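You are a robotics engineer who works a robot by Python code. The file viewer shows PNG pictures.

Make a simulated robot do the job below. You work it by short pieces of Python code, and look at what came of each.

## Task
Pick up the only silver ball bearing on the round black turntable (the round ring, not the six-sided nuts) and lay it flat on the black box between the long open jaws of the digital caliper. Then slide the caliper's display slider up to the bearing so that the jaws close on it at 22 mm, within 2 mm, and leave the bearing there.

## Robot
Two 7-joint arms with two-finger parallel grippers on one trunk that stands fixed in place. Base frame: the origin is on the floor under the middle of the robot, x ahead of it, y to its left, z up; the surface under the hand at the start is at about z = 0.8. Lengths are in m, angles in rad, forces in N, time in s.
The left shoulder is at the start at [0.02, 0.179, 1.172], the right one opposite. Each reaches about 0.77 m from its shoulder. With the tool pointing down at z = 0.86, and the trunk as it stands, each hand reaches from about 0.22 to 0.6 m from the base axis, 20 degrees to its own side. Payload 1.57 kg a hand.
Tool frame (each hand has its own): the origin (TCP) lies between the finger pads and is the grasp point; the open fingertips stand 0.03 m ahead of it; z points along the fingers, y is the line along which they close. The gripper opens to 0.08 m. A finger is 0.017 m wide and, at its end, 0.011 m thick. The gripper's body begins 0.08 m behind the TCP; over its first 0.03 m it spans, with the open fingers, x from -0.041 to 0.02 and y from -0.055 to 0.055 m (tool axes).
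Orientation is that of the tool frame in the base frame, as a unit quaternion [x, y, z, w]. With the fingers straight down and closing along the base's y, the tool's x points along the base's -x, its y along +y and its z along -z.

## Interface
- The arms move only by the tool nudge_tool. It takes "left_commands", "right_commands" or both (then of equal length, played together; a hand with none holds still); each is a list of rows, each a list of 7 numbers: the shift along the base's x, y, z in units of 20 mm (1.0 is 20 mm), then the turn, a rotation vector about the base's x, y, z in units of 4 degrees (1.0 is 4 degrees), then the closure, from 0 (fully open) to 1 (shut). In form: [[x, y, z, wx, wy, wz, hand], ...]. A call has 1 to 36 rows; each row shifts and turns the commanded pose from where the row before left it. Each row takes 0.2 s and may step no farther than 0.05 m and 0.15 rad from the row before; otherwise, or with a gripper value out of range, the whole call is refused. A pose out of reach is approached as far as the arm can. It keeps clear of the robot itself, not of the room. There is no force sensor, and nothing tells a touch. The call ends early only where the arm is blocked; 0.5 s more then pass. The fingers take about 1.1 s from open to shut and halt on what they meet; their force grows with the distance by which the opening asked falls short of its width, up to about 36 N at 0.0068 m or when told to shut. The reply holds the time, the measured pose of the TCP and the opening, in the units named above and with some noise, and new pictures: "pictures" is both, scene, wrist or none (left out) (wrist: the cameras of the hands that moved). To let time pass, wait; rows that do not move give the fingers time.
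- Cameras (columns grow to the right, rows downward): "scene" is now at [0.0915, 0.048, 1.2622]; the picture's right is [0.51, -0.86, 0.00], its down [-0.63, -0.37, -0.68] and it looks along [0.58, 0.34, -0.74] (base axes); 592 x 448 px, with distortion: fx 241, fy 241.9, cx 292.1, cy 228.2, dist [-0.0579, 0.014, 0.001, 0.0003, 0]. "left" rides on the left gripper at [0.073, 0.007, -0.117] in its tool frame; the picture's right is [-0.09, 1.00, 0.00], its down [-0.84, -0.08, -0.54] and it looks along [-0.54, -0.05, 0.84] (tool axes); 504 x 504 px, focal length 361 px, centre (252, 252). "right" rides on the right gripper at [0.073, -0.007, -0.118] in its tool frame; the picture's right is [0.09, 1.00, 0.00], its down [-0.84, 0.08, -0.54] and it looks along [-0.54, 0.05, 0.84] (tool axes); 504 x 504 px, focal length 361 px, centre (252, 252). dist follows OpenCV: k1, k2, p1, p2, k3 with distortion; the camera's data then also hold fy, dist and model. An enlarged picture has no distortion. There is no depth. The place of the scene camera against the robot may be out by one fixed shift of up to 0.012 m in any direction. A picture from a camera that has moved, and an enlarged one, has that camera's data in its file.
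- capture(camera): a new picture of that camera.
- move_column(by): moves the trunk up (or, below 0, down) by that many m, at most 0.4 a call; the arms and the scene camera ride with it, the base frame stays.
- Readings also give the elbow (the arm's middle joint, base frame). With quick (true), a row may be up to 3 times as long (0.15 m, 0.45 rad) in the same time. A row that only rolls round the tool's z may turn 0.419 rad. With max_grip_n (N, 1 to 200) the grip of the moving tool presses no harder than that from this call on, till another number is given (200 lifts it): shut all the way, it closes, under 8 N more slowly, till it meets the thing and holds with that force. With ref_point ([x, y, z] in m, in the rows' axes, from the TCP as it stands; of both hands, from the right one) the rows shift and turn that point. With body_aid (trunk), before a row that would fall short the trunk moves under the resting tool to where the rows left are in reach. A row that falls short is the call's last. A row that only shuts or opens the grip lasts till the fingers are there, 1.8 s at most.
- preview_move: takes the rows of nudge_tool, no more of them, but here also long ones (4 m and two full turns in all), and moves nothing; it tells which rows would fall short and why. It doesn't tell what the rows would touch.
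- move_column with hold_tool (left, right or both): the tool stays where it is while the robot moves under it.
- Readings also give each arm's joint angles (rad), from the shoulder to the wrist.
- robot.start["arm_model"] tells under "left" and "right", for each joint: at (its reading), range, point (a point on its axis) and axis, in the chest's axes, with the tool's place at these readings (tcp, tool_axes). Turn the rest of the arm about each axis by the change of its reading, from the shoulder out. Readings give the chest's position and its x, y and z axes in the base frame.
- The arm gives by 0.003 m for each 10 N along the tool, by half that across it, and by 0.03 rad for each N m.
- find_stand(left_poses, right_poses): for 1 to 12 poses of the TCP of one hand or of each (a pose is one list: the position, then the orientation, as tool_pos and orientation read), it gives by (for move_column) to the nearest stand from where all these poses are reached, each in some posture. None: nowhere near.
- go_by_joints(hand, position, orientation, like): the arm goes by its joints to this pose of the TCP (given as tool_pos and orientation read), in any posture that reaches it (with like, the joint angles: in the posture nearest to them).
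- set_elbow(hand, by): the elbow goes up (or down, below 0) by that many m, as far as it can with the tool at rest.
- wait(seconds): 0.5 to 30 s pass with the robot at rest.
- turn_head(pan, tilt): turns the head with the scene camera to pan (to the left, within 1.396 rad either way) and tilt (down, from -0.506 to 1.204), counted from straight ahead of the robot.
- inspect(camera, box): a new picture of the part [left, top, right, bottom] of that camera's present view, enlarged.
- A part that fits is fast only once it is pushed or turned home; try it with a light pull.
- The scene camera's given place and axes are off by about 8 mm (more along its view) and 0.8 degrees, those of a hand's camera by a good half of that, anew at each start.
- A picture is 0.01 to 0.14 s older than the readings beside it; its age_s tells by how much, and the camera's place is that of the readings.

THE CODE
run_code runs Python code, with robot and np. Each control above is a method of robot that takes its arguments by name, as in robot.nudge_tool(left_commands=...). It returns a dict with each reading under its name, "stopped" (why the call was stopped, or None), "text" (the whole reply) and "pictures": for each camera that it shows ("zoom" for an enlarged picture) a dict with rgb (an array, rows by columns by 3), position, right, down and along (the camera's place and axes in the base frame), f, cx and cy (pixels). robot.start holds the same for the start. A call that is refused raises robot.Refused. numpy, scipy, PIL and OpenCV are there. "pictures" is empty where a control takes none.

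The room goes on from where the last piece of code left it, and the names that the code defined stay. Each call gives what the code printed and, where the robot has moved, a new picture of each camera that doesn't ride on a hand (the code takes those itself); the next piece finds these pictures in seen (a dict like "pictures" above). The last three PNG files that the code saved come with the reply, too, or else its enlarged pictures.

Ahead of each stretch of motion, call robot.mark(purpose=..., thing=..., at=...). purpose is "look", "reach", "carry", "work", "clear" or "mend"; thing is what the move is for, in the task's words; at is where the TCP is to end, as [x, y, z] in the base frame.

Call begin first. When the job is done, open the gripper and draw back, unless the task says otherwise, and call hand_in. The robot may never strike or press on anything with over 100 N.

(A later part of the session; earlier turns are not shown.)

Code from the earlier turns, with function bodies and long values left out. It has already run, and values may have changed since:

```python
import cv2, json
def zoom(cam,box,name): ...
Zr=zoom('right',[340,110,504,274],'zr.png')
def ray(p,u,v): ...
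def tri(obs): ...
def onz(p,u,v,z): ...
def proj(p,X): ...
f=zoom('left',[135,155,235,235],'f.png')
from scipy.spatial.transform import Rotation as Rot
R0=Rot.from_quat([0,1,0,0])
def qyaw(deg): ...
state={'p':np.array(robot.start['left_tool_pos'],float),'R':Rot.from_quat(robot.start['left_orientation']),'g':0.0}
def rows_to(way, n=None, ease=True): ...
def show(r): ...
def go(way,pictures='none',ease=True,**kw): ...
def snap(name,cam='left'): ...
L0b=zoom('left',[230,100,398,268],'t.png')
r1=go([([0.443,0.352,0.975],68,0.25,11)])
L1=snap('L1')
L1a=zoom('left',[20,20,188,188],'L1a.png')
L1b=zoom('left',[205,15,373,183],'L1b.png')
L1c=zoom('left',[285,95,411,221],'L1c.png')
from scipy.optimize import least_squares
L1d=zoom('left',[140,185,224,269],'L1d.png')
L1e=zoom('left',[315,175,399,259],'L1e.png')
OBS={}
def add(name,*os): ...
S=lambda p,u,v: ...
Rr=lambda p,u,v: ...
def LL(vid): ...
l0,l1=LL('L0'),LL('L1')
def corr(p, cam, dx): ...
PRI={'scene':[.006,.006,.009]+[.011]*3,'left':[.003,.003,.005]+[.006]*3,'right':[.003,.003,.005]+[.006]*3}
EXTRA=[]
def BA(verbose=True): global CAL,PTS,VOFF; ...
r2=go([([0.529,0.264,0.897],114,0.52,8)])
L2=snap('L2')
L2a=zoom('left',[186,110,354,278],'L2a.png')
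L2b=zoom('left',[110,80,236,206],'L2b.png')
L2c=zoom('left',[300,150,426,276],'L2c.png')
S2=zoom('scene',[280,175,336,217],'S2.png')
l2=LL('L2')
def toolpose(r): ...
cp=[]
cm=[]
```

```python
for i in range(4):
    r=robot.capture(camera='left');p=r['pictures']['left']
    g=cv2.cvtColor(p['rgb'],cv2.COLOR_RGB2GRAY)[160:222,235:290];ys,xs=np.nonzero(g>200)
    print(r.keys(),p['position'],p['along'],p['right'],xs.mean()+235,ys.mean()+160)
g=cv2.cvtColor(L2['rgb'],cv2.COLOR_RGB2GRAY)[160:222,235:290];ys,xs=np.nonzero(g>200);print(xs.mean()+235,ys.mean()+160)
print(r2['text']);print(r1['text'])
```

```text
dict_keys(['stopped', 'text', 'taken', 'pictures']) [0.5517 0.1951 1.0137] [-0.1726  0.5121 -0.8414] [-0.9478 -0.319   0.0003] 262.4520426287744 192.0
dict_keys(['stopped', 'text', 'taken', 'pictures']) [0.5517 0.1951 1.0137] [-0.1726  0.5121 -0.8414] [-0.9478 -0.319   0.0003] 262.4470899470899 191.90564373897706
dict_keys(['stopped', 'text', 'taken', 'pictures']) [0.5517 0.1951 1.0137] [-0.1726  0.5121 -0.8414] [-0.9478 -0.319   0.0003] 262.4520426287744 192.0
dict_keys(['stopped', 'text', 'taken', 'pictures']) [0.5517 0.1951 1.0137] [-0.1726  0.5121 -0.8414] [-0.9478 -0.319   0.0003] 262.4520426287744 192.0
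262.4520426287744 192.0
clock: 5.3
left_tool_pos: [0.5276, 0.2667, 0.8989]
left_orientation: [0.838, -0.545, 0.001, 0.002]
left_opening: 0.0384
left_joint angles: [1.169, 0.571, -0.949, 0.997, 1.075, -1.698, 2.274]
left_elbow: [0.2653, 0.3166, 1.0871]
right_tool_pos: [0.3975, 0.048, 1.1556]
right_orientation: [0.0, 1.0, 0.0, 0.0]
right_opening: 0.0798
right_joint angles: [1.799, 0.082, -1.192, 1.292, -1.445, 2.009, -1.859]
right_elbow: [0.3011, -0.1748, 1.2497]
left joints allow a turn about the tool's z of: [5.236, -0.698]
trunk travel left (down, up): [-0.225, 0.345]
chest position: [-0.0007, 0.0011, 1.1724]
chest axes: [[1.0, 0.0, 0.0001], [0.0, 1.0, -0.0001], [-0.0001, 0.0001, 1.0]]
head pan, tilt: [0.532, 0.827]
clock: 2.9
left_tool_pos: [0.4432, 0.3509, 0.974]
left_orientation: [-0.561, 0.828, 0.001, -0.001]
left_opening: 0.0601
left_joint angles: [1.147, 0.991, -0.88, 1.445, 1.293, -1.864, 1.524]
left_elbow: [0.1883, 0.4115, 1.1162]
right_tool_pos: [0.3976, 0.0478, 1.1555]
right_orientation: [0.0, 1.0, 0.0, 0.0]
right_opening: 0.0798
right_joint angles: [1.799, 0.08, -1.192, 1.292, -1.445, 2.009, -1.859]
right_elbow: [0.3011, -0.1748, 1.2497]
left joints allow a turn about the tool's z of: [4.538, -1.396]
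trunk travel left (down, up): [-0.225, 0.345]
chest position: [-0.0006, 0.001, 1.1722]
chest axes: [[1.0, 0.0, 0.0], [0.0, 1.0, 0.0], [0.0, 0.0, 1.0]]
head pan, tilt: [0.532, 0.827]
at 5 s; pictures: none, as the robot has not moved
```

```python
def camM(p):
    M=np.array([p['right'],p['down'],p['along']]).T;U,_,Vt=np.linalg.svd(M);return U@Vt
C_T=np.array([0.0735,0.0063,-0.1177]);M_T=np.mean(cm,0);U,_,Vt=np.linalg.svd(M_T);M_T=U@Vt
def tool_from_cam(p):
    R=camM(p)@M_T.T;return np.array(p['position'])-R@C_T,R
for p in(left0,L1,L2):
    P,R=tool_from_cam(p);print(P,(Rot.from_matrix(R)*R0.inv()).as_rotvec(degrees=True))
TIP=[(f,186,321,-1,0.0799),(L0b,391.3,275,1,0.0799),(L1d,326,130,-1,0.0601),(L1e,135,113,1,0.0601),(L2a,100,284,-1,0.0384),(L2a,377,258,1,0.0384)]
def tipres(cal,vo,P,pr=False):
    # solve corner (xc, delta) linearly; tip z = 0.0297
    pts=[]
    for p,u,v,sg,o in TIP:
        Pt,R=tool_from_cam(p);oo,d=ray(corr(p,'left',cal['left']),u,v);oo=R.T@(oo-Pt);d=R.T@d
        X=oo+d*(0.0297-oo[2])/d[2];pts.append([X[0],sg*X[1]-o/2])
    pts=np.array(pts);m=pts.mean(0)
    if pr: print(pts)
    return list(((pts-m)/0.00015).ravel())+[(m[0]-0.0072)/0.001]
def scenetip(cal,vo,P,pr=False):
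    Pt,R=tool_from_cam(L2);X=Pt+R@np.array([0,0.0192+0.0095,0.029])
    e=proj(corr(S2,'scene',cal['scene']),X)-[288,260]
    if pr: print(e)
    return list(e/[3,6])
EXTRA[:]=[tipres]
BA();tipres(CAL,VOFF,PTS,True);scenetip(CAL,VOFF,PTS,True)
```

```text
[0.3529 0.4524 1.0672] [ 0.1133 -0.0181  0.1448]
[0.4432 0.35   0.9746] [ 0.1213  0.2256 68.1572]
[0.5276 0.2645 0.8958] [ -0.1076   0.1781 113.9741]
screwFar [0.4458 0.3035 0.8728] [[-0.2, 0.1], [-0.1, 0.1], [-0.2, 0.1], [0.1, 0.0]]
screwNear [0.359  0.3041 0.8731] [[-0.2, -0.2], [0.6, 0.3], [0.2, -1.0]]
center [0.5191 0.3007 0.834 ] [[1.3, -0.2], [0.3, -0.2], [0.3, -0.5], [-0.4, 0.2]]
bearing [0.5284 0.2647 0.8389] [[0.1, 1.3], [-0.5, -0.4], [-0.4, 0.5], [0.2, 0.2]]
nut [0.5838 0.2841 0.8396] [[0.3, 0.5], [0.4, 0.7], [-0.0, 0.5], [0.4, -0.3]]
red [0.4085 0.3638 0.8888] [[0.2, 0.5], [-0.3, -0.2], [-0.0, 0.3]]
blue [0.3877 0.3793 0.8886] [[-0.5, -0.6], [-0.0, -0.2], [-0.2, -0.1]]
zero [0.4085 0.3787 0.8888] [[0.6, 0.1], [-0.0, -0.1], [0.1, 0.1]]
d1 [0.3903 0.3517 0.8886] [[-0.0, -0.0], [-0.0, 0.0]]
d2 [0.3905 0.3933 0.8886] [[0.0, 0.0], [0.0, -0.0]]
d4 [0.4046 0.3513 0.8889] [[-0.1, 0.1], [0.1, 0.1], [0.2, 0.4]]
w1 [0.5322 0.3391 0.8339] [[-0.0, -0.1], [0.1, -0.4], [-0.5, -0.4], [0.1, -0.7], [-2.0, 0.7]]
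teal [0.5603 0.556  0.8335] [[-0.2, 0.1], [0.0, 0.3], [0.0, -0.2]]
zero0 [0.3969 0.3147 0.8806] [[-0.3, 0.2], [0.2, 0.3], [-0.2, 0.4], [0.2, -0.2]]
jawroot [0.4047 0.3159 0.8806] [[-0.2, 0.1], [-0.3, -0.2], [0.3, -0.3], [-0.4, 0.2]]
divend [0.5666 0.3614 0.8383] [[-0.6, -0.5], [0.0, 0.1], [0.0, -0.4], [-0.7, -0.2]]
tab1 [0.513  0.2879 0.833 ] [[-0.2, 0.4], [-0.0, -0.2], [-0.5, -0.3]]
tab2 [0.4798 0.2457 0.8326] [[0.5, -0.5], [0.2, 1.3], [1.1, 1.0]]
divend2 [0.4718 0.2409 0.838 ] [[-0.1, -0.3], [0.2, -0.8], [-0.2, -1.9]]
{'scene': array([-0.0042,  0.0012, -0.0021, -0.0039, -0.0022, -0.0008]), 'left': array([-0.005 , -0.0012,  0.0039,  0.0069, -0.0048,  0.0038]), 'right': array([ 0.002 , -0.0011, -0.0022,  0.0017,  0.0056, -0.0024])} {'L0': array([-0.0001, -0.0001,  0.0001,  0.0008, -0.0005,  0.0003]), 'L1': array([ 0.0001,  0.0001,  0.    , -0.0005,  0.0004, -0.0003]), 'L2': array([-0.    , -0.0001, -0.0001,  0.0001, -0.0003,  0.0001])}
sd left [0.0004 0.0009 0.0011 0.0029 0.0025 0.0016] sd pts [0.0004 0.0006 0.0013] [0.0003 0.0006 0.0013]
[[0.0078 0.001 ]
 [0.0078 0.0008]
 [0.0078 0.0009]
 [0.0077 0.001 ]
 [0.0077 0.0007]
 [0.0078 0.0009]]
[-3.1869  1.3641]
at 5 s; pictures: none, as the robot has not moved
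```

```python
Pn,_=tool_from_cam(L2)
tgt=np.array([0.5284,0.2647,0.8642])
cmd=state['p']+(tgt-Pn)*np.array([0.6,0.6,1]); cmd[2]=0.865
print(cmd)
r3=go([(cmd,114,0.56,4)])
L3=snap('L3');P3,R3=tool_from_cam(L3);print(P3)
L3a=zoom('left',[200,150,340,290],'L3a.png')
S3=zoom('scene',[280,175,336,217],'S3.png')
print(proj(corr(L3a,'left',CAL['left']),PTS['bearing']), R3.T@(PTS['bearing']-P3))
```

```text
[0.5295 0.2641 0.865 ]
stopped None t 6.5 pos [0.5289, 0.2653, 0.8635] q [0.838, -0.545, 0.0, 0.002] open 0.0356 joints [1.122, 0.546, -0.955, 0.941, 1.051, -1.627, 2.25] elbow [0.2649, 0.3125, 1.073]
L3 {'position': array([0.5508, 0.1942, 0.9815]), 'right': array([-0.9474, -0.3199,  0.0026]), 'down': array([-0.2674,  0.7966,  0.5421]), 'along': array([-0.1756,  0.5129, -0.8403]), 'f': 361.1, 'cx': 252.0, 'cy': 252.0, 'age_s': 0.017}
[0.5263 0.2637 0.8637]
L3a.png None {'position': array([0.5508, 0.1942, 0.9815]), 'right': array([-0.9474, -0.3199,  0.0026]), 'down': array([-0.2674,  0.7966,  0.5421]), 'along': array([-0.1756,  0.5129, -0.8403]), 'f': 1300.1, 'cx': 187.2, 'cy': 367.2, 'age_s': 0.017} (504, 504, 3)
S3.png None {'position': array([0.0915, 0.048 , 1.2624]), 'right': array([ 0.5077, -0.8616,  0.    ]), 'down': array([-0.6339, -0.3735, -0.6772]), 'along': array([ 0.5835,  0.3438, -0.7358]), 'f': 2536.2, 'cx': 127.5, 'cy': 564.2, 'age_s': 0.032} (450, 592, 3)
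[219.8161 259.4369] [-0.0001 -0.0025  0.0249]
at 7 s; pictures: scene, L3.png, L3a.png, S3.png
```

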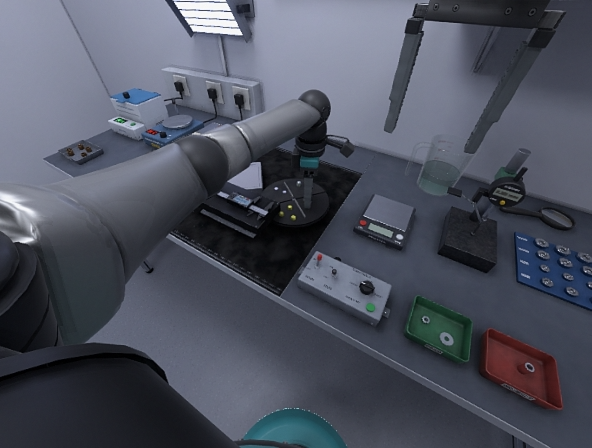

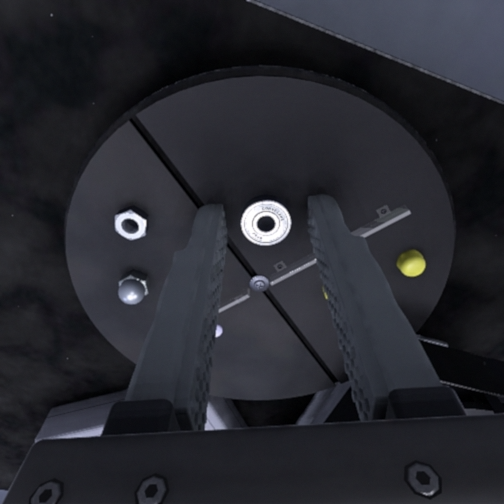

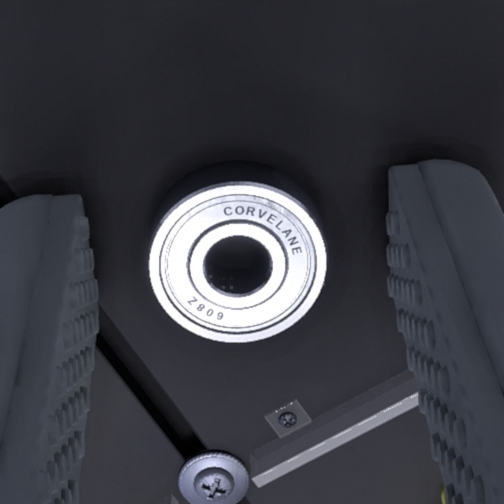

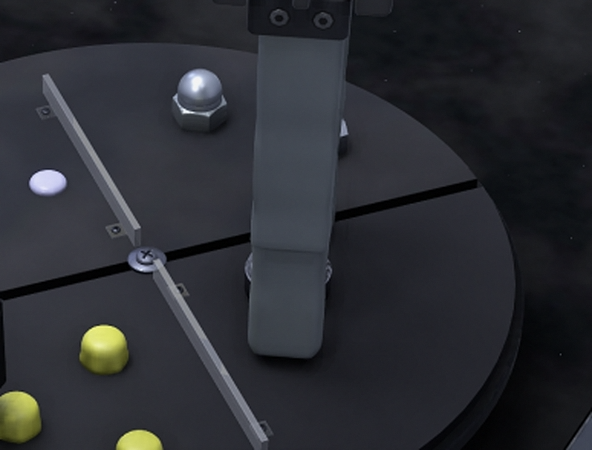

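```python
def toolray(p,u,v):
    Pt,R=tool_from_cam(p);oo,d=ray(corr(p,'left',CAL['left']),u,v);return R.T@(oo-Pt),R.T@d
oo,d=toolray(L3a,238,263)
for z in(0.023,0.025,0.027,0.03): print(oo+d*(z-oo[2])/d[2])
l3=LL('L3')
L3b=zoom('left',[100,190,226,316],'L3b.png');L3c=zoom('left',[320,170,446,296],'L3c.png')
L3d=zoom('left',[230,185,302,257],'L3d.png')
```

```text
[ 0.0002 -0.0003  0.023 ]
[-0.0008 -0.0004  0.025 ]
[-0.0019 -0.0004  0.027 ]
[-0.0035 -0.0004  0.03  ]
L3b.png None {'position': array([0.5508, 0.1942, 0.9815]), 'right': array([-0.9474, -0.3199,  0.0026]), 'down': array([-0.2674,  0.7966,  0.5421]), 'along': array([-0.1756,  0.5129, -0.8403]), 'f': 1444.5, 'cx': 608.0, 'cy': 248.0, 'age_s': 0.017} (504, 504, 3)
L3c.png None {'position': array([0.5508, 0.1942, 0.9815]), 'right': array([-0.9474, -0.3199,  0.0026]), 'down': array([-0.2674,  0.7966,  0.5421]), 'along': array([-0.1756,  0.5129, -0.8403]), 'f': 1444.5, 'cx': -272.0, 'cy': 328.0, 'age_s': 0.017} (504, 504, 3)
L3d.png None {'position': array([0.5508, 0.1942, 0.9815]), 'right': array([-0.9474, -0.3199,  0.0026]), 'down': array([-0.2674,  0.7966,  0.5421]), 'along': array([-0.1756,  0.5129, -0.8403]), 'f': 2528.0, 'cx': 154.0, 'cy': 469.0, 'age_s': 0.017} (504, 504, 3)
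at 7 s; pictures: L3b.png, L3c.png, L3d.png
```

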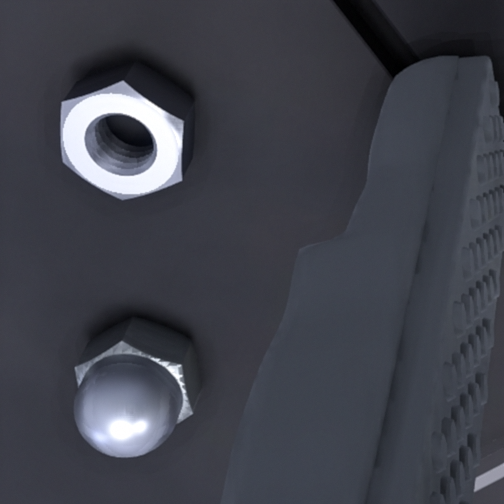

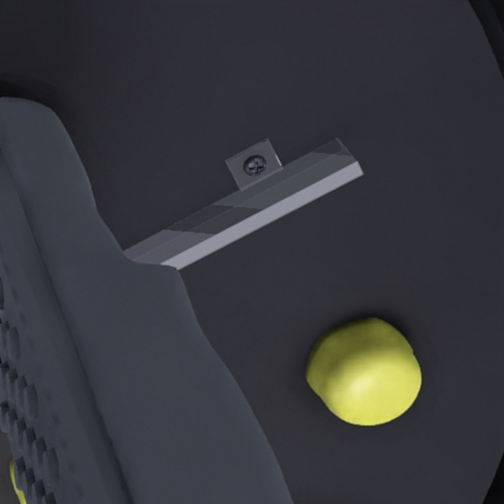

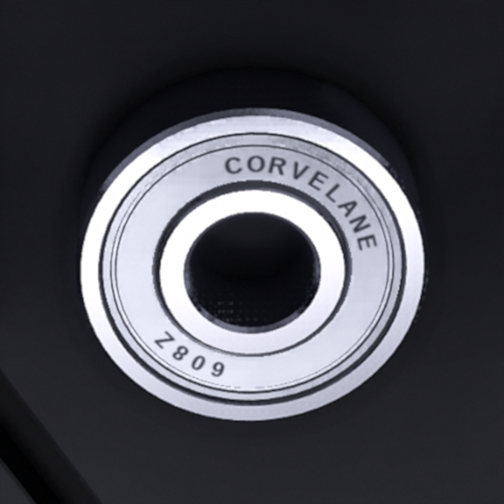

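```python
add('bearing',l3(L3a,238,263.5));add('center',l3(L3a,213,486));add('nut',l3(L3b,122,143.5));add('tab1',l3(L3a,288,420));add('tab2',l3(L3c,254.5,165.5));add('divend2',l3(L3c,362,172))
r4=robot.nudge_tool(left_commands=[[0,0,0,0,0,0,1.0]],max_grip_n=18,pictures='none');state['g']=1.0;show(r4)
L4=snap('L4');print(tool_from_cam(L4)[0])
L4a=zoom('left',[200,150,340,290],'L4a.png')
```

```text
stopped None t 7.7 pos [0.529, 0.2653, 0.8633] q [0.838, -0.545, 0.0, 0.002] open 0.021 joints [1.122, 0.546, -0.955, 0.941, 1.049, -1.627, 2.25] elbow [0.2649, 0.3125, 1.073]
L4 {'position': array([0.5508, 0.1942, 0.9814]), 'right': array([-0.9474, -0.3199,  0.0019]), 'down': array([-0.2677,  0.7965,  0.5422]), 'along': array([-0.175 ,  0.5131, -0.8403]), 'f': 361.1, 'cx': 252.0, 'cy': 252.0, 'age_s': 0.048}
[0.5263 0.2637 0.8636]
L4a.png None {'position': array([0.5508, 0.1942, 0.9814]), 'right': array([-0.9474, -0.3199,  0.0019]), 'down': array([-0.2677,  0.7965,  0.5422]), 'along': array([-0.175 ,  0.5131, -0.8403]), 'f': 1300.1, 'cx': 187.2, 'cy': 367.2, 'age_s': 0.048} (504, 504, 3)
at 8 s; pictures: scene, L4.png, L4a.png
```

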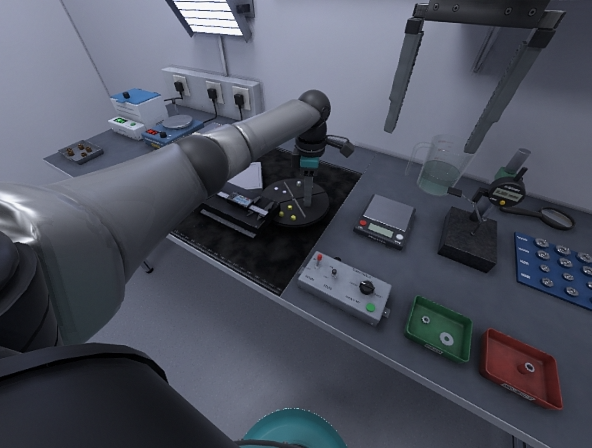

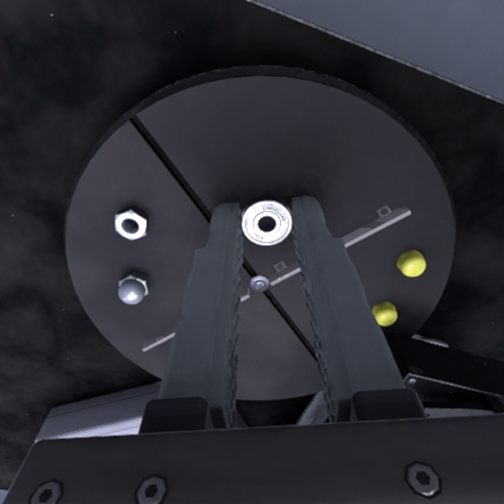

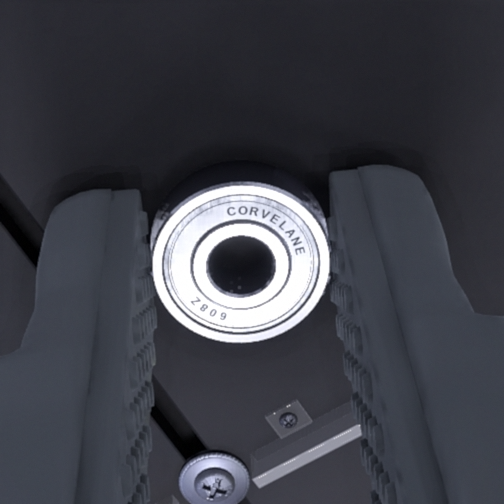

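```python
import inspect as _i
def BA(verbose=True):
    global CAL,PTS,VOFF
    names=list(OBS);vids=sorted({o[1] for v in OBS.values() for o in v if o[0]=='left'})
    X0=[PTS[n] if n in PTS else tri([(o[2],o[3],o[4]) for o in OBS[n]])[0] for n in names]
    x0=np.concatenate([np.zeros(18+6*len(vids)),np.ravel(X0)])
    cams=['scene','left','right']
    def unpack(x):
        cal={c:x[6*i:6*i+6] for i,c in enumerate(cams)}
        vo={v:x[18+6*i:24+6*i] for i,v in enumerate(vids)}
        P=dict(zip(names,x[18+6*len(vids):].reshape(-1,3)))
        return cal,vo,P
    def res(x,pr=False):
        cal,vo,P=unpack(x);r=[]
        for c in cams: r+=list(cal[c]/PRI[c])
        for v in vids: r+=list(vo[v]/np.array([.001]*3+[.002]*3))
        for n in names:
            es=[]
            for cam,vid,p,u,v in OBS[n]:
                q=corr(p,cam,cal[cam]+vo.get(vid,0))
                f0=241 if cam=='scene' else 361.1
                sig=max(0.3*p['f']/f0,0.7)
                e=(proj(q,P[n])-[u,v])/sig;r+=list(e);es.append(np.round(e,1).tolist())
            if pr: print(n,P[n],es)
        for fn in EXTRA: r+=list(fn(cal,vo,P))
        return np.array(r)
    s=least_squares(res,x0,x_scale=0.001,loss='soft_l1',f_scale=2)
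    CAL,VOFF,PTS=unpack(s.x)
    if verbose:
        res(s.x,True);print(CAL,VOFF)
BA()
def C(p,vid): return corr(p,'left',CAL['left']+VOFF.get(vid,0))
zj=PTS['jawroot'][2]
q=C(L1b,'L1')
for n,u,v in[('fix root',282,188),('fix inner far',130,266),('fix tip',95,256),('mov root',316,366),('mov inner far',211,416),('mov tip',192,447),('beam +x edge',354,349)]:
    print(n,onz(q,u,v,zj))
print('fix tip low',onz(q,108,279,zj-0.002),'mov tip low',onz(q,173,431,zj-0.002))
zs=PTS['red'][2]-0.0003
q=C(f,'L0')
for n,u,v in[('rear -x',405,154),('rear +x',424,280),('front -x',42,186),('front +x',75,318)]: print(n,onz(q,u,v,zs))
for n,u,v in[('beam -x',470,155),('beam +x',470,237)]: print(n,onz(q,u,v,zj))
q=C(L1c,'L1')
for n,u,v in[('front +x',119,194),('front -x',293,104),('rear -x',420,478)]: print(n,onz(q,u,v,zs))
print('box corner',onz(C(L1b,'L1'),15,221,PTS['screwFar'][2]-0.0003))
oo,d=toolray(L4a,241,264);print(oo+d*(0.0245-oo[2])/d[2])
```

```text
screwFar [0.4452 0.3036 0.8729] [[-0.3, 0.1], [-0.0, 0.2], [-0.1, 0.1], [0.1, -0.0]]
screwNear [0.3586 0.3042 0.8733] [[-0.2, -0.2], [0.5, 0.2], [0.1, -0.7]]
center [0.5185 0.3009 0.8341] [[1.2, -0.3], [0.5, -0.0], [0.2, -0.2], [-0.5, 0.4], [0.3, -0.4]]
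bearing [0.5279 0.2648 0.8387] [[0.0, 1.4], [-0.6, -0.5], [-0.4, 0.3], [-0.1, 0.1], [0.1, 0.3]]
nut [0.5835 0.2843 0.8393] [[0.3, 0.6], [0.1, 0.7], [-0.0, 0.6], [0.8, -0.4], [-0.3, 0.1]]
red [0.4079 0.3638 0.889 ] [[0.2, 0.5], [-0.2, -0.1], [-0.0, 0.3]]
blue [0.3871 0.3792 0.889 ] [[-0.4, -0.6], [0.0, -0.2], [-0.2, -0.1]]
zero [0.4079 0.3786 0.8892] [[0.6, 0.1], [0.1, 0.0], [0.1, 0.0]]
d1 [0.3897 0.3517 0.8889] [[-0.0, -0.0], [-0.0, 0.0]]
d2 [0.39   0.3933 0.889 ] [[0.0, 0.0], [0.0, -0.0]]
d4 [0.404  0.3513 0.8891] [[-0.0, 0.2], [0.1, 0.1], [0.1, 0.5]]
w1 [0.5315 0.3391 0.8341] [[-0.1, -0.1], [0.2, -0.4], [-0.4, -0.2], [0.0, -0.8], [-1.5, 0.6]]
teal [0.5592 0.5554 0.8342] [[-0.1, 0.0], [0.0, 0.3], [0.0, -0.2]]
zero0 [0.3964 0.3147 0.8808] [[-0.4, 0.3], [0.1, 0.2], [-0.2, 0.4], [0.2, -0.1]]
jawroot [0.4041 0.3159 0.8808] [[-0.3, 0.1], [-0.4, -0.3], [0.2, -0.3], [-0.4, 0.2]]
divend [0.5659 0.3613 0.8385] [[-0.7, -0.5], [0.1, 0.0], [0.1, -0.4], [-0.8, -0.4]]
tab1 [0.5123 0.288  0.833 ] [[-0.1, 0.2], [0.0, -0.4], [-0.5, -0.4], [-0.3, 0.2]]
tab2 [0.4791 0.2457 0.8327] [[-0.1, -0.5], [0.1, 1.1], [1.2, 0.7], [0.4, 0.1]]
divend2 [0.4711 0.2408 0.8386] [[0.5, 0.2], [0.3, -0.6], [0.0, -2.2], [-0.4, -0.4]]
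{'scene': array([-0.0042,  0.0012, -0.0024, -0.0044, -0.0028, -0.0001]), 'left': array([-0.0051, -0.0013,  0.0038,  0.0063, -0.0041,  0.0039]), 'right': array([ 0.002 , -0.0012, -0.0024,  0.0027,  0.0061, -0.0022])} {'L0': array([-0.0005, -0.0006,  0.0004,  0.0011, -0.0006,  0.0005]), 'L1': array([ 0.0005,  0.0001, -0.    ,  0.0001,  0.0006, -0.0004]), 'L2': array([ 0.0004,  0.0002, -0.0006, -0.0005, -0.    ,  0.0013]), 'L3': array([-0.0016, -0.0003, -0.0001,  0.0003, -0.0009, -0.001 ])}
fix root [0.404  0.3159 0.8808]
fix inner far [0.4335 0.315  0.8808]
fix tip [0.4382 0.3106 0.8808]
mov root [0.4105 0.347  0.8808]
mov inner far [0.4323 0.3464 0.8808]
mov tip [0.4382 0.3502 0.8808]
beam +x edge [0.403  0.3473 0.8808]
fix tip low [0.4383 0.3154 0.8788] mov tip low [0.4404 0.3462 0.8788]
rear -x [0.385  0.4112 0.8887]
rear +x [0.4081 0.4111 0.8887]
front -x [0.3847 0.3493 0.8887]
front +x [0.4093 0.3488 0.8887]
beam -x [0.3892 0.4212 0.8808]
beam +x [0.4042 0.4192 0.8808]
front +x [0.4099 0.3489 0.8887]
front -x [0.3848 0.3485 0.8887]
rear -x [0.3853 0.4107 0.8887]
box corner [0.4493 0.2996 0.8726]
[-0.0007 -0.      0.0245]
at 8 s; pictures: none, as the robot has not moved
```

```python
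def bez(ctrl,yaw,G,n,gs=None):
    ctrl=[state['p'].copy()]+[np.array(c,float) for c in ctrl]
    from math import comb
    m=len(ctrl)-1;t=np.linspace(0,1,n+1);s=0.5*t+0.5*(3*t**2-2*t**3)
    B=np.array([sum(comb(m,k)*si**k*(1-si)**(m-k)*ctrl[k] for k in range(m+1)) for si in s])
    RT=Rot.from_quat(qyaw(yaw));rv=(RT*state['R'].inv()).as_rotvec();w=3*s**2-2*s**3
    way=[]
    for i in range(1,n+1):
        g=state['g']+(G-state['g'])*w[i] if gs is None else gs[i-1]
        way.append((B[i],Rot.from_rotvec(rv*w[i])*state['R'],g,1))
    return way
way=bez([[0.5295,0.2641,0.95],[0.431,0.330,0.965],[0.431,0.330,0.922]],90,1.0,12)
rows,_=rows_to(way);print(robot.preview_move(left_commands=rows)['text'])
robot.mark(purpose='carry',thing='silver ball bearing, to the black box between the long jaws of the caliper',at=[0.431,0.330,0.905])
r5=go(way)
L5=snap('L5');print(tool_from_cam(L5)[0])
L5a=zoom('left',[190,110,370,290],'L5a.png')
S5=zoom('scene',[236,180,292,222],'S5.png')
```

```text
every row is in reach
stopped None t 10.6 pos [0.4305, 0.3302, 0.9218] q [-0.707, 0.707, -0.003, -0.001] open 0.021 joints [0.995, 1.011, -0.876, 1.56, 1.272, -1.747, 1.988] elbow [0.1761, 0.4141, 1.0952]
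L5 {'position': array([0.421 , 0.2563, 1.039 ]), 'right': array([-0.9957,  0.0928, -0.0033]), 'down': array([0.0764, 0.8388, 0.539 ]), 'along': array([ 0.0527,  0.5364, -0.8423]), 'f': 361.1, 'cx': 252.0, 'cy': 252.0, 'age_s': 0.026}
[0.4275 0.3292 0.921 ]
L5a.png None {'position': array([0.421 , 0.2563, 1.039 ]), 'right': array([-0.9957,  0.0928, -0.0033]), 'down': array([0.0764, 0.8388, 0.539 ]), 'along': array([ 0.0527,  0.5364, -0.8423]), 'f': 1011.2, 'cx': 173.6, 'cy': 397.6, 'age_s': 0.026} (504, 504, 3)
S5.png None {'position': array([0.0915, 0.048 , 1.2615]), 'right': array([ 0.5076, -0.8616,  0.    ]), 'down': array([-0.6339, -0.3735, -0.6772]), 'along': array([ 0.5834,  0.3438, -0.7358]), 'f': 2532.2, 'cx': 592.8, 'cy': 511.5, 'age_s': 0.041} (450, 592, 3)
at 11 s; pictures: scene, L5.png, L5a.png, S5.png
```

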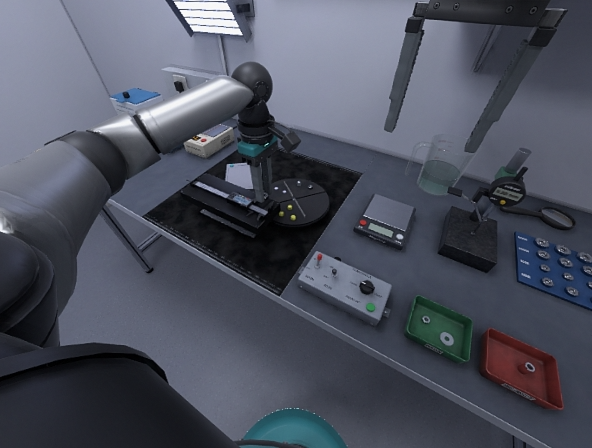

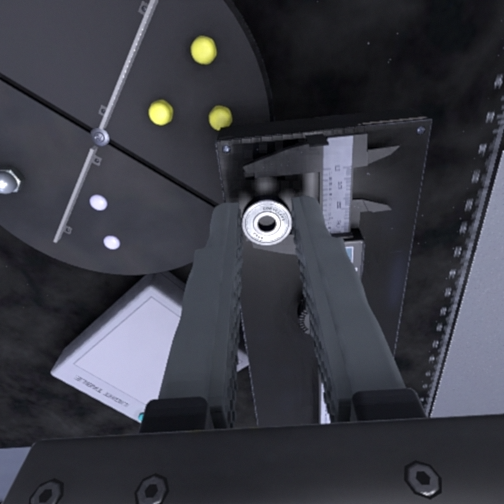

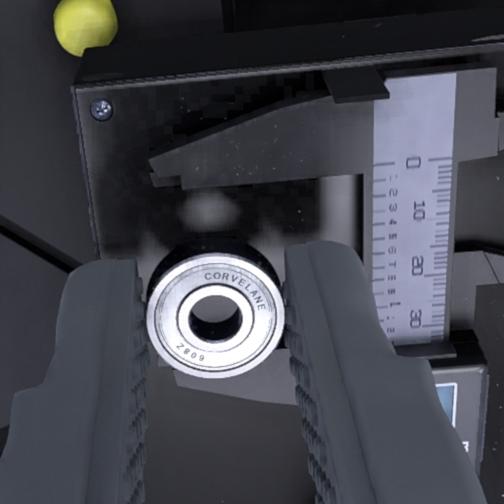

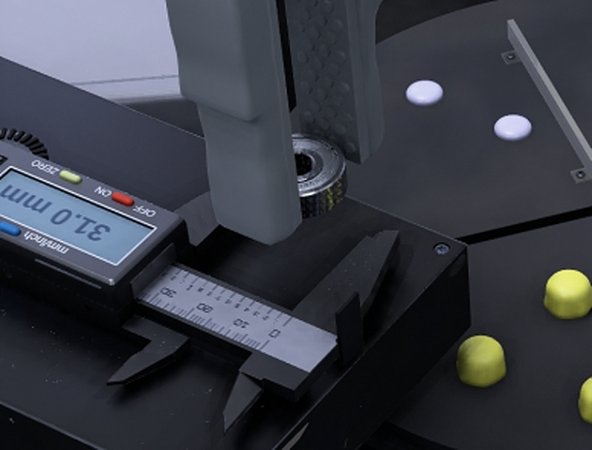

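```python
L5b=zoom('left',[330,105,450,225],'L5b.png');L5c=zoom('left',[60,100,220,260],'L5c.png')
l5=LL('L5')
add('screwFar',l5(L5a,101,110));add('zero0',l5(L5a,413.5,163));add('jawroot',l5(L5a,363,173.5))
print([ (n,proj(C(p,'L5'),PTS[n])) for p,n in[(L5b,'screwNear'),(L5c,'center'),(L5c,'w1'),(L5c,'tab1'),(L5c,'divend'),(L5a,'screwFar'),(L5a,'zero0'),(L5a,'jawroot')]])
```

```text
L5b.png None {'position': array([0.421 , 0.2563, 1.039 ]), 'right': array([-0.9957,  0.0928, -0.0033]), 'down': array([0.0764, 0.8388, 0.539 ]), 'along': array([ 0.0527,  0.5364, -0.8423]), 'f': 1516.8, 'cx': -327.6, 'cy': 617.4, 'age_s': 0.026} (504, 504, 3)
L5c.png None {'position': array([0.421 , 0.2563, 1.039 ]), 'right': array([-0.9957,  0.0928, -0.0033]), 'down': array([0.0764, 0.8388, 0.539 ]), 'along': array([ 0.0527,  0.5364, -0.8423]), 'f': 1137.6, 'cx': 604.8, 'cy': 478.8, 'age_s': 0.026} (504, 504, 3)
[('screwNear', array([369.2916, 120.0963])), ('center', array([108.3391, 119.6304])), ('w1', array([108.8584, 326.2434])), ('tab1', array([121.2916,  37.2996])), ('divend', array([-28.62  , 450.8674])), ('screwFar', array([ 89.4139, 114.904 ])), ('zero0', array([401.9687, 169.5521])), ('jawroot', array([352.7683, 181.4109]))]
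at 11 s; pictures: L5b.png, L5c.png
```

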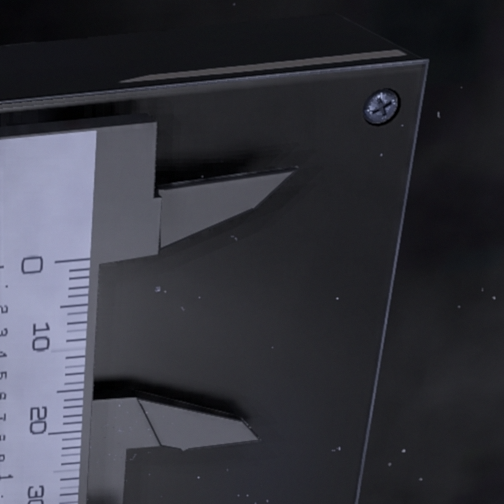

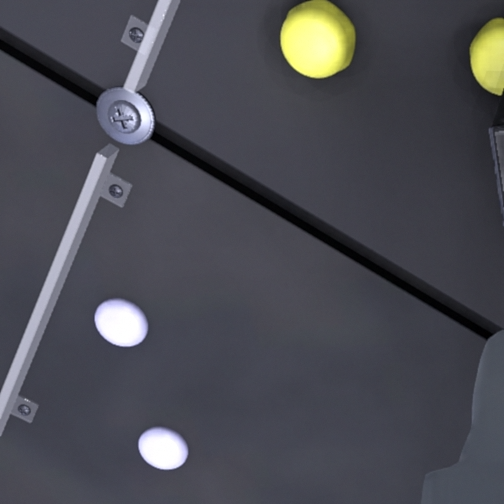

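```python
add('screwNear',l5(L5b,381,106));add('center',l5(L5c,122.5,118));add('w1',l5(L5c,121,322.5));add('tab1',l5(L5c,136,34));add('divend',l5(L5,55.5,241))
BA()
def tool_true(p,vid):
    q=corr(p,'left',VOFF[vid]);return tool_from_cam(q)
for p,v in[(left0,'L0'),(L1,'L1'),(L2,'L2'),(L3,'L3'),(L5,'L5')]: print(v,tool_true(p,v)[0],(Rot.from_matrix(tool_true(p,v)[1])*R0.inv()).as_rotvec(degrees=True))
P5,R5=tool_true(L5,'L5');P3,R3=tool_true(L3,'L3')
print('bearing in tool at grasp',R3.T@(PTS['bearing']-P3))
oo,d=toolray(L5a,215.5,317);bt=oo+d*(0.0245-oo[2])/d[2];print(bt,'world',P5+R5@bt)
zj=PTS['jawroot'][2];q=C(L5a,'L5')
for n,u,v in[('fix root',363,173.5),('fix inner far',182,187),('fix tip',149,159),('beam edge',365,260),('mov outer',177,387)]: print(n,onz(q,u,v,zj))
for u,v in[(355,255),(363,270),(325,241)]:
    oo,d=toolray(L5a,u,v)
    for z in (0.0297,0.026,0.022): 
        X=oo+d*(z-oo[2])/d[2];print((u,v),X,P5+R5@X)
```

```text
screwFar [0.4448 0.3035 0.8723] [[-0.3, -0.0], [0.2, 0.4], [-0.1, 0.3], [0.1, 0.2], [0.3, -0.3]]
screwNear [0.3581 0.3038 0.8723] [[0.1, 0.2], [0.4, 0.1], [-0.6, -1.1], [0.2, 0.3]]
center [0.5182 0.301  0.8334] [[1.0, -0.3], [0.8, -0.0], [0.6, 0.2], [-0.6, 0.5], [0.2, -0.2], [-0.0, -1.1]]
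bearing [0.5276 0.2647 0.838 ] [[-0.0, 1.4], [-0.7, -0.5], [-0.4, 0.1], [-0.1, 0.1], [0.1, 0.3]]
nut [0.5833 0.2844 0.8384] [[0.3, 0.7], [0.1, 0.8], [-0.1, 0.8], [0.9, -0.5], [-0.2, 0.1]]
red [0.4073 0.3637 0.8885] [[0.2, 0.4], [-0.3, -0.1], [-0.0, 0.3]]
blue [0.3865 0.3791 0.8884] [[-0.5, -0.7], [-0.0, -0.3], [-0.2, -0.1]]
zero [0.4074 0.3786 0.8886] [[0.5, -0.0], [0.0, -0.1], [0.1, 0.1]]
d1 [0.3891 0.3515 0.8883] [[-0.1, -0.1], [-0.0, 0.0]]
d2 [0.3893 0.3932 0.8885] [[-0.0, -0.0], [-0.0, 0.0]]
d4 [0.4034 0.3511 0.8886] [[-0.0, 0.2], [0.1, 0.0], [0.1, 0.4]]
w1 [0.5312 0.3391 0.8335] [[-0.0, -0.2], [0.2, -0.2], [-0.2, 0.1], [-0.2, -0.7], [-1.5, 0.4], [0.4, -0.1]]
teal [0.5585 0.5557 0.8337] [[-0.1, 0.0], [0.0, 0.2], [-0.0, -0.1]]
zero0 [0.3958 0.3145 0.8803] [[-0.5, 0.1], [-0.0, 0.3], [0.1, 0.3], [0.8, -0.2], [-0.6, -0.1]]
jawroot [0.4036 0.3157 0.88  ] [[-0.2, 0.2], [-0.3, -0.3], [-0.2, -0.4], [-0.7, -0.1], [0.2, 0.6]]
divend [0.5655 0.3613 0.8377] [[-0.6, -0.3], [-0.1, -0.2], [0.0, -0.6], [-0.9, -0.7], [-0.2, 0.9]]
tab1 [0.5119 0.2879 0.8323] [[0.1, 0.1], [0.3, -0.5], [-0.4, -0.5], [-0.1, 0.1], [-0.4, 0.4]]
tab2 [0.4787 0.2455 0.8322] [[-0.1, -0.5], [0.1, 1.1], [1.2, 0.4], [0.3, 0.1]]
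divend2 [0.4707 0.2406 0.8381] [[0.5, 0.2], [0.3, -0.6], [-0.0, -2.3], [-0.4, -0.4]]
{'scene': array([-0.0034,  0.002 , -0.003 , -0.0044, -0.0041, -0.0008]), 'left': array([-0.0052, -0.0013,  0.0036,  0.0069, -0.0035,  0.0041]), 'right': array([ 0.0018, -0.0017, -0.0024,  0.0025,  0.006 , -0.0029])} {'L0': array([-0.0005, -0.0009,  0.0003,  0.0014, -0.0006,  0.    ]), 'L1': array([ 0.0007, -0.0002,  0.0002, -0.0002,  0.0017, -0.0013]), 'L2': array([ 0.0007,  0.0001, -0.0005, -0.0005,  0.0002,  0.0013]), 'L3': array([-0.0012, -0.0004,  0.0001,  0.0003, -0.0007, -0.0009]), 'L5': array([-0.0012,  0.0009, -0.0006,  0.0001, -0.0017,  0.0014])}
L0 [0.352  0.4519 1.0664] [0.0942 0.0617 0.1254]
L1 [0.4423 0.3504 0.9743] [ 0.1653  0.233  68.2721]
L2 [0.527  0.2641 0.8962] [ -0.0456   0.2056 113.9156]
L3 [0.5276 0.2638 0.8634] [  0.0389   0.1721 114.0506]
L5 [0.4289 0.3296 0.9219] [-0.3411  0.096  89.9286]
bearing in tool at grasp [-0.0009 -0.0004  0.0254]
[-0.0005  0.      0.0245] world [0.429  0.3299 0.8974]
fix root [0.4037 0.3156 0.88  ]
fix inner far [0.4327 0.315  0.88  ]
fix tip [0.4375 0.3099 0.88  ]
beam edge [0.4033 0.3308 0.88  ]
mov outer [0.4373 0.3527 0.88  ]
(355, 255) [0.0054 0.0222 0.0297] [0.4068 0.324  0.8922]
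(355, 255) [0.0072 0.0217 0.026 ] [0.4073 0.3223 0.8959]
(355, 255) [0.0091 0.0211 0.022 ] [0.4079 0.3204 0.8999]
(363, 270) [0.0028 0.0235 0.0297] [0.4055 0.3267 0.8922]
(363, 270) [0.0046 0.0229 0.026 ] [0.4061 0.3249 0.8959]
(363, 270) [0.0065 0.0223 0.022 ] [0.4067 0.323  0.8999]
(325, 241) [0.0082 0.0177 0.0297] [0.4113 0.3212 0.8922]
(325, 241) [0.0099 0.0172 0.026 ] [0.4117 0.3196 0.8959]
(325, 241) [0.0117 0.0168 0.022 ] [0.4122 0.3178 0.9   ]
at 11 s; pictures: none, as the robot has not moved
```

```python
r6=go([(state['p']+[0.0012,0.0003,-0.0176],90,1.0,5)])
L6=snap('L6');print(tool_from_cam(L6)[0])
L6a=zoom('left',[190,130,370,310],'L6a.png')
S6=zoom('scene',[243,186,287,219],'S6.png')
def pnp(obs):
    def res(x):
        r=list(x/np.array([.002]*3+[.002]*3))
        for n,p,u,v in obs:
            r+=list((proj(corr(p,'left',CAL['left']+x),PTS[n])-[u,v])/max(0.3*p['f']/361.1,0.7))
        return r
    s=least_squares(res,np.zeros(6),x_scale=0.001);print('res',np.round(s.fun[6:],1));return s.x
```

```text
stopped None t 11.8 pos [0.4312, 0.3299, 0.9038] q [-0.706, 0.708, -0.002, -0.001] open 0.021 joints [0.965, 0.998, -0.887, 1.536, 1.251, -1.707, 1.976] elbow [0.1743, 0.4103, 1.0858]
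L6 {'position': array([0.4234, 0.2571, 1.0224]), 'right': array([-0.9955,  0.0943, -0.0025]), 'down': array([0.0781, 0.8385, 0.5394]), 'along': array([ 0.0529,  0.5368, -0.8421]), 'f': 361.1, 'cx': 252.0, 'cy': 252.0, 'age_s': 0.023}
[0.4299 0.3301 0.9044]
L6a.png None {'position': array([0.4234, 0.2571, 1.0224]), 'right': array([-0.9955,  0.0943, -0.0025]), 'down': array([0.0781, 0.8385, 0.5394]), 'along': array([ 0.0529,  0.5368, -0.8421]), 'f': 1011.2, 'cx': 173.6, 'cy': 341.6, 'age_s': 0.023} (504, 504, 3)
S6.png None {'position': array([0.0914, 0.048 , 1.2615]), 'right': array([ 0.5077, -0.8616,  0.    ]), 'down': array([-0.6339, -0.3735, -0.6773]), 'along': array([ 0.5835,  0.3438, -0.7357]), 'f': 3220.1, 'cx': 659.5, 'cy': 568.3, 'age_s': 0.038} (450, 592, 3)
at 12 s; pictures: scene, L6.png, L6a.png, S6.png
```

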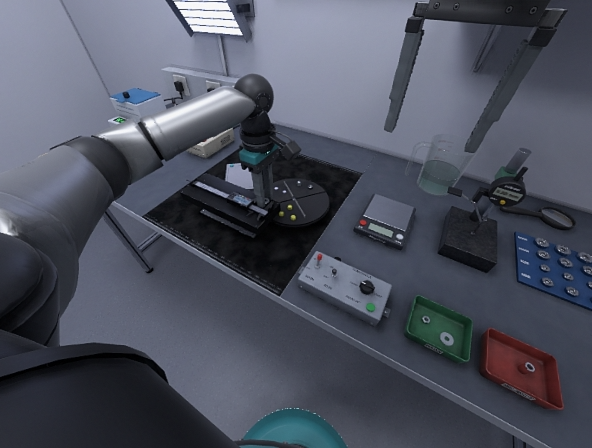

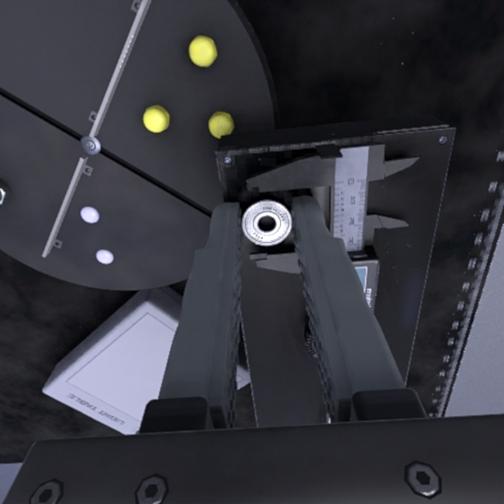

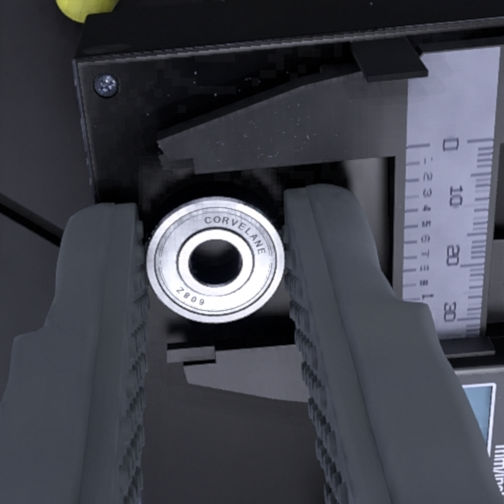

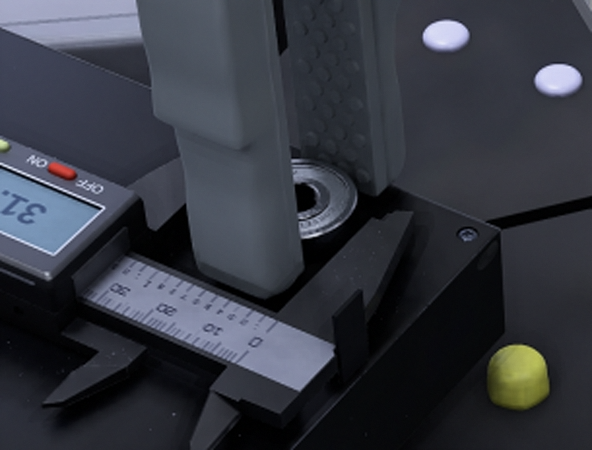

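```python
VOFF['L6']=pnp([('screwFar',L6a,106,85.5),('zero0',L6a,450.5,144),('jawroot',L6a,395,156.5),('screwNear',L6,443.3,140.3),('center',L6,90.5,145.7),('w1',L6,90,214.5),('divend',L6,44,256.5)])
P6,R6=tool_true(L6,'L6');print(VOFF['L6'],P6)
oo,d=toolray(L6a,215.5,261);bt=oo+d*(0.025-oo[2])/d[2];print(bt,'world',P6+R6@bt)
q=C(L6a,'L6');zj=0.880
for n,u,v in[('fix root',395,156.5),('fix inner far',194,174),('fix tip',158,141),('beam edge',392,260),('mov inner far',216,352),('mov inner',294,345),('mov outer',187,382)]: print(n,onz(q,u,v,zj))
```

```text
res [ 0.1 -0.2  0.   0.7  0.3  0.1 -0.6 -0.6 -1.2 -0.5  0.3  0.1  0.5 -0.6]
[-0.001  -0.     -0.      0.0008 -0.0005  0.0007] [0.4309 0.3299 0.9043]
[-0.0007 -0.      0.025 ] world [0.4309 0.3305 0.8793]
fix root [0.4037 0.3157 0.88  ]
fix inner far [0.433  0.3155 0.88  ]
fix tip [0.4377 0.3099 0.88  ]
beam edge [0.4039 0.3327 0.88  ]
mov inner far [0.4322 0.3468 0.88  ]
mov inner [0.4195 0.3467 0.88  ]
mov outer [0.4374 0.3523 0.88  ]
at 12 s; pictures: none, as the robot has not moved
```

```python
robot.mark(purpose='clear',thing='silver ball bearing',at=[0.432,0.330,0.932])
p0=state['p'].copy()
r7=go([(p0,90,0.675,1),(p0,90,0.675,1)],ease=False) if False else None
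rows=[[0,0,0,0,0,0,0.675]]
state['g']=0.675
more,(p,R,g)=rows_to([(p0+[0,0,0.028],90,0.675,4)])
r7=robot.nudge_tool(left_commands=rows+more,pictures='none');state.update(p=p,R=R,g=g);show(r7)
L7=snap('L7');print(tool_from_cam(L7)[0])
L7a=zoom('left',[190,100,370,280],'L7a.png')
S7=zoom('scene',[236,180,292,222],'S7.png')
```

```text
stopped None t 13.3 pos [0.4334, 0.3308, 0.9327] q [-0.707, 0.707, -0.003, -0.001] open 0.0265 joints [1.016, 1.004, -0.864, 1.552, 1.274, -1.775, 1.984] elbow [0.175, 0.4143, 1.0937]
L7 {'position': array([0.4246, 0.2583, 1.0485]), 'right': array([-0.9958,  0.0915, -0.0045]), 'down': array([0.0746, 0.8394, 0.5385]), 'along': array([ 0.0529,  0.5358, -0.8426]), 'f': 361.1, 'cx': 252.0, 'cy': 252.0, 'age_s': 0.037}
[0.4311 0.3312 0.9304]
L7a.png None {'position': array([0.4246, 0.2583, 1.0485]), 'right': array([-0.9958,  0.0915, -0.0045]), 'down': array([0.0746, 0.8394, 0.5385]), 'along': array([ 0.0529,  0.5358, -0.8426]), 'f': 1011.2, 'cx': 173.6, 'cy': 425.6, 'age_s': 0.037} (504, 504, 3)
S7.png None {'position': array([0.0914, 0.048 , 1.2615]), 'right': array([ 0.5077, -0.8616,  0.    ]), 'down': array([-0.6339, -0.3735, -0.6772]), 'along': array([ 0.5835,  0.3438, -0.7358]), 'f': 2532.2, 'cx': 592.8, 'cy': 511.5, 'age_s': 0.019} (450, 592, 3)
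at 13 s; pictures: scene, L7.png, L7a.png, S7.png
```

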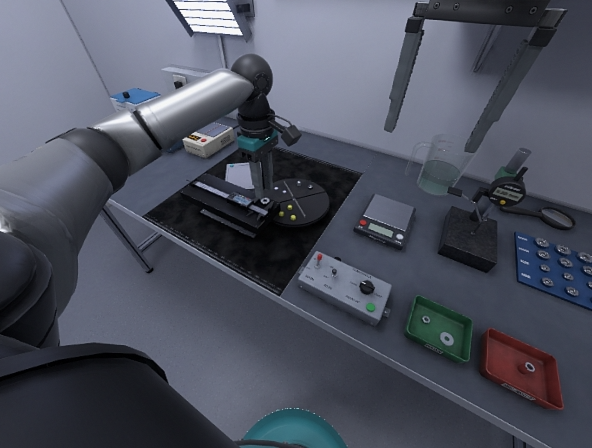

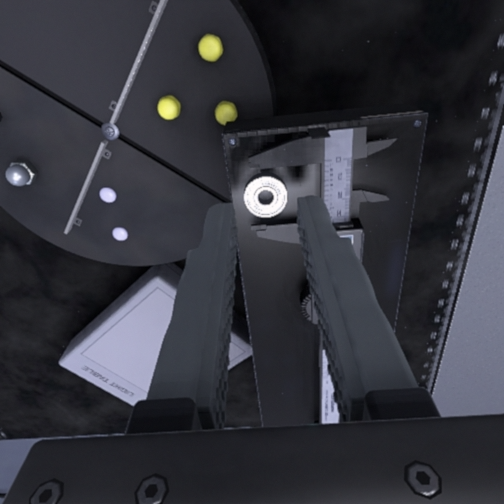

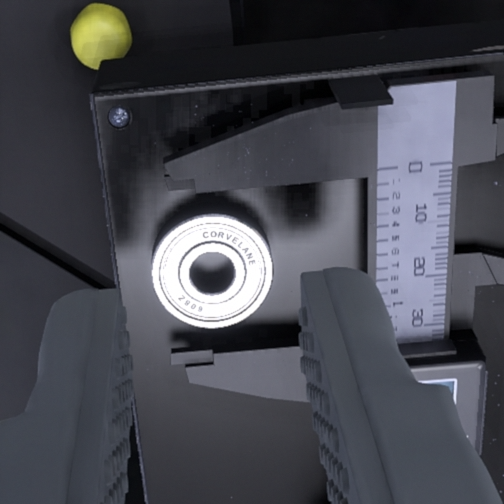

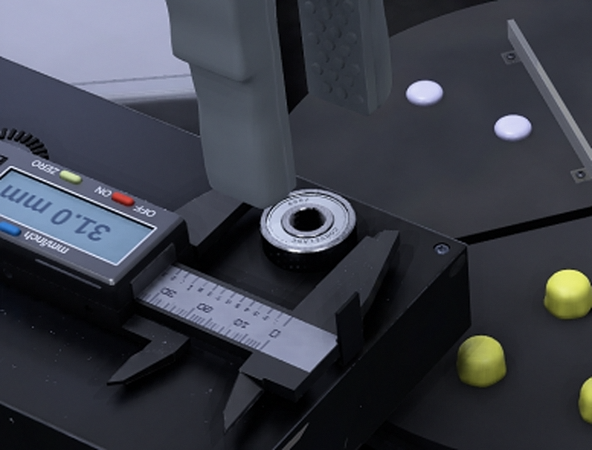

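```python
way=bez([[0.425,0.35,0.945],[0.3968,0.4265,0.955],[0.3968,0.4265,0.914]],90,1.0,8)
rows,_=rows_to(way);print(robot.preview_move(left_commands=rows)['text'])
robot.mark(purpose='reach',thing="caliper's display slider",at=[0.3968,0.4265,0.914])
r8=go(way)
L8=snap('L8');print(tool_from_cam(L8)[0])
L8a=zoom('left',[170,20,390,240],'L8a.png')
S8=zoom('scene',[212,174,268,216],'S8.png')
```

```text
every row is in reach
stopped None t 15.4 pos [0.3971, 0.4278, 0.9156] q [-0.707, 0.708, 0.0, -0.001] open 0.0001 joints [0.922, 1.22, -0.864, 1.471, 1.354, -1.635, 1.738] elbow [0.1266, 0.4453, 1.1119]
L8 {'position': array([0.3901, 0.3531, 1.0323]), 'right': array([-0.9956,  0.0942, -0.0001]), 'down': array([0.0793, 0.838 , 0.5399]), 'along': array([ 0.051 ,  0.5375, -0.8417]), 'f': 361.1, 'cx': 252.0, 'cy': 252.0, 'age_s': 0.016}
[0.3963 0.4262 0.9143]
L8a.png None {'position': array([0.3901, 0.3531, 1.0323]), 'right': array([-0.9956,  0.0942, -0.0001]), 'down': array([0.0793, 0.838 , 0.5399]), 'along': array([ 0.051 ,  0.5375, -0.8417]), 'f': 827.3, 'cx': 187.9, 'cy': 531.5, 'age_s': 0.016} (504, 504, 3)
S8.png None {'position': array([0.0914, 0.048 , 1.262 ]), 'right': array([ 0.5077, -0.8616,  0.    ]), 'down': array([-0.6339, -0.3735, -0.6773]), 'along': array([ 0.5835,  0.3438, -0.7357]), 'f': 2512.8, 'cx': 843.8, 'cy': 573.4, 'age_s': 0.032} (450, 592, 3)
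at 15 s; pictures: scene, L8.png, L8a.png, S8.png
```

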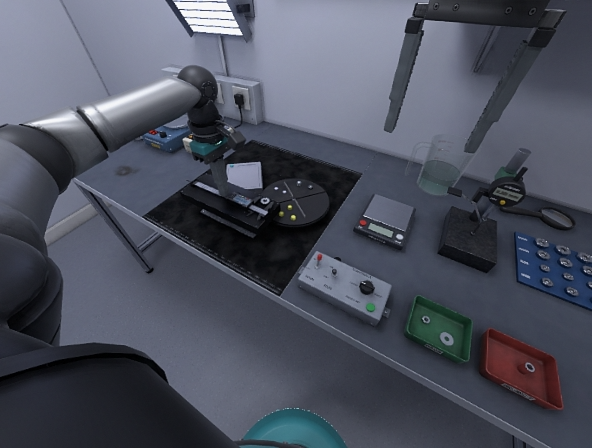

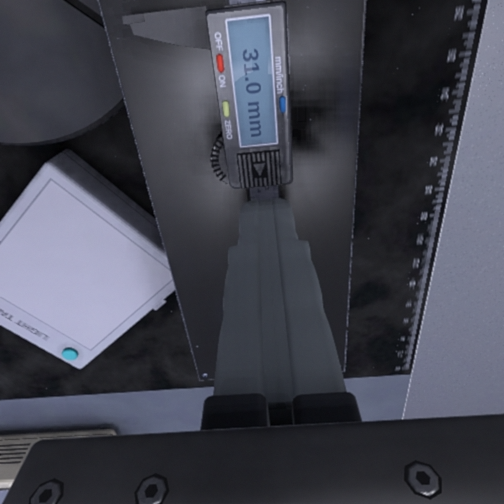

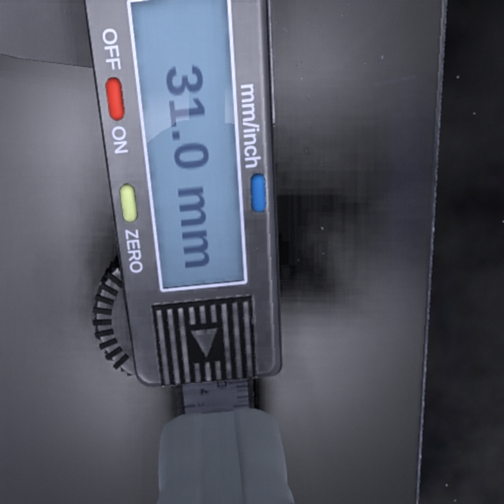

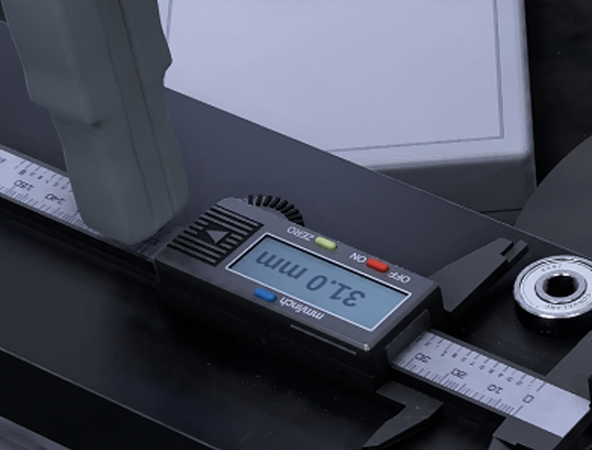

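```python
VOFF['L8']=pnp([('red',L8a,115,99),('zero',L8a,128,203),('blue',L8a,258,192.5),('d2',L8a,245.5,285),('teal',L8,70,353.5),('d1',L8,270,12.5),('d4',L8,225,18)])
P8,R8=tool_true(L8,'L8');print(VOFF['L8'],P8)
q=C(L8a,'L8')
for n,u,v in[('rear mid',207,383),('rear +x',150,387),('rear -x',270,377)]: print(n,onz(q,u,v,0.8882))
for n,u,v in[('beam +x',178,395),('beam -x',255,392)]: print(n,onz(q,u,v,0.880))
print('finger front',onz(q,220,412,P8[2]-0.0295))
```

```text
res [-1.2 -0.6 -0.8  0.3  0.8  0.5  1.  -2.2 -1.   1.2 -0.   2.9  1.3  0.5]
[ 0.0006 -0.0006  0.0005 -0.0019 -0.0018 -0.0009] [0.396  0.4262 0.9138]
rear mid [0.3974 0.4103 0.8882]
rear +x [0.4077 0.4101 0.8882]
rear -x [0.3861 0.4103 0.8882]
beam +x [0.4033 0.4156 0.88  ]
beam -x [0.3886 0.4164 0.88  ]
finger front [0.3956 0.4179 0.8843]
at 15 s; pictures: none, as the robot has not moved
```

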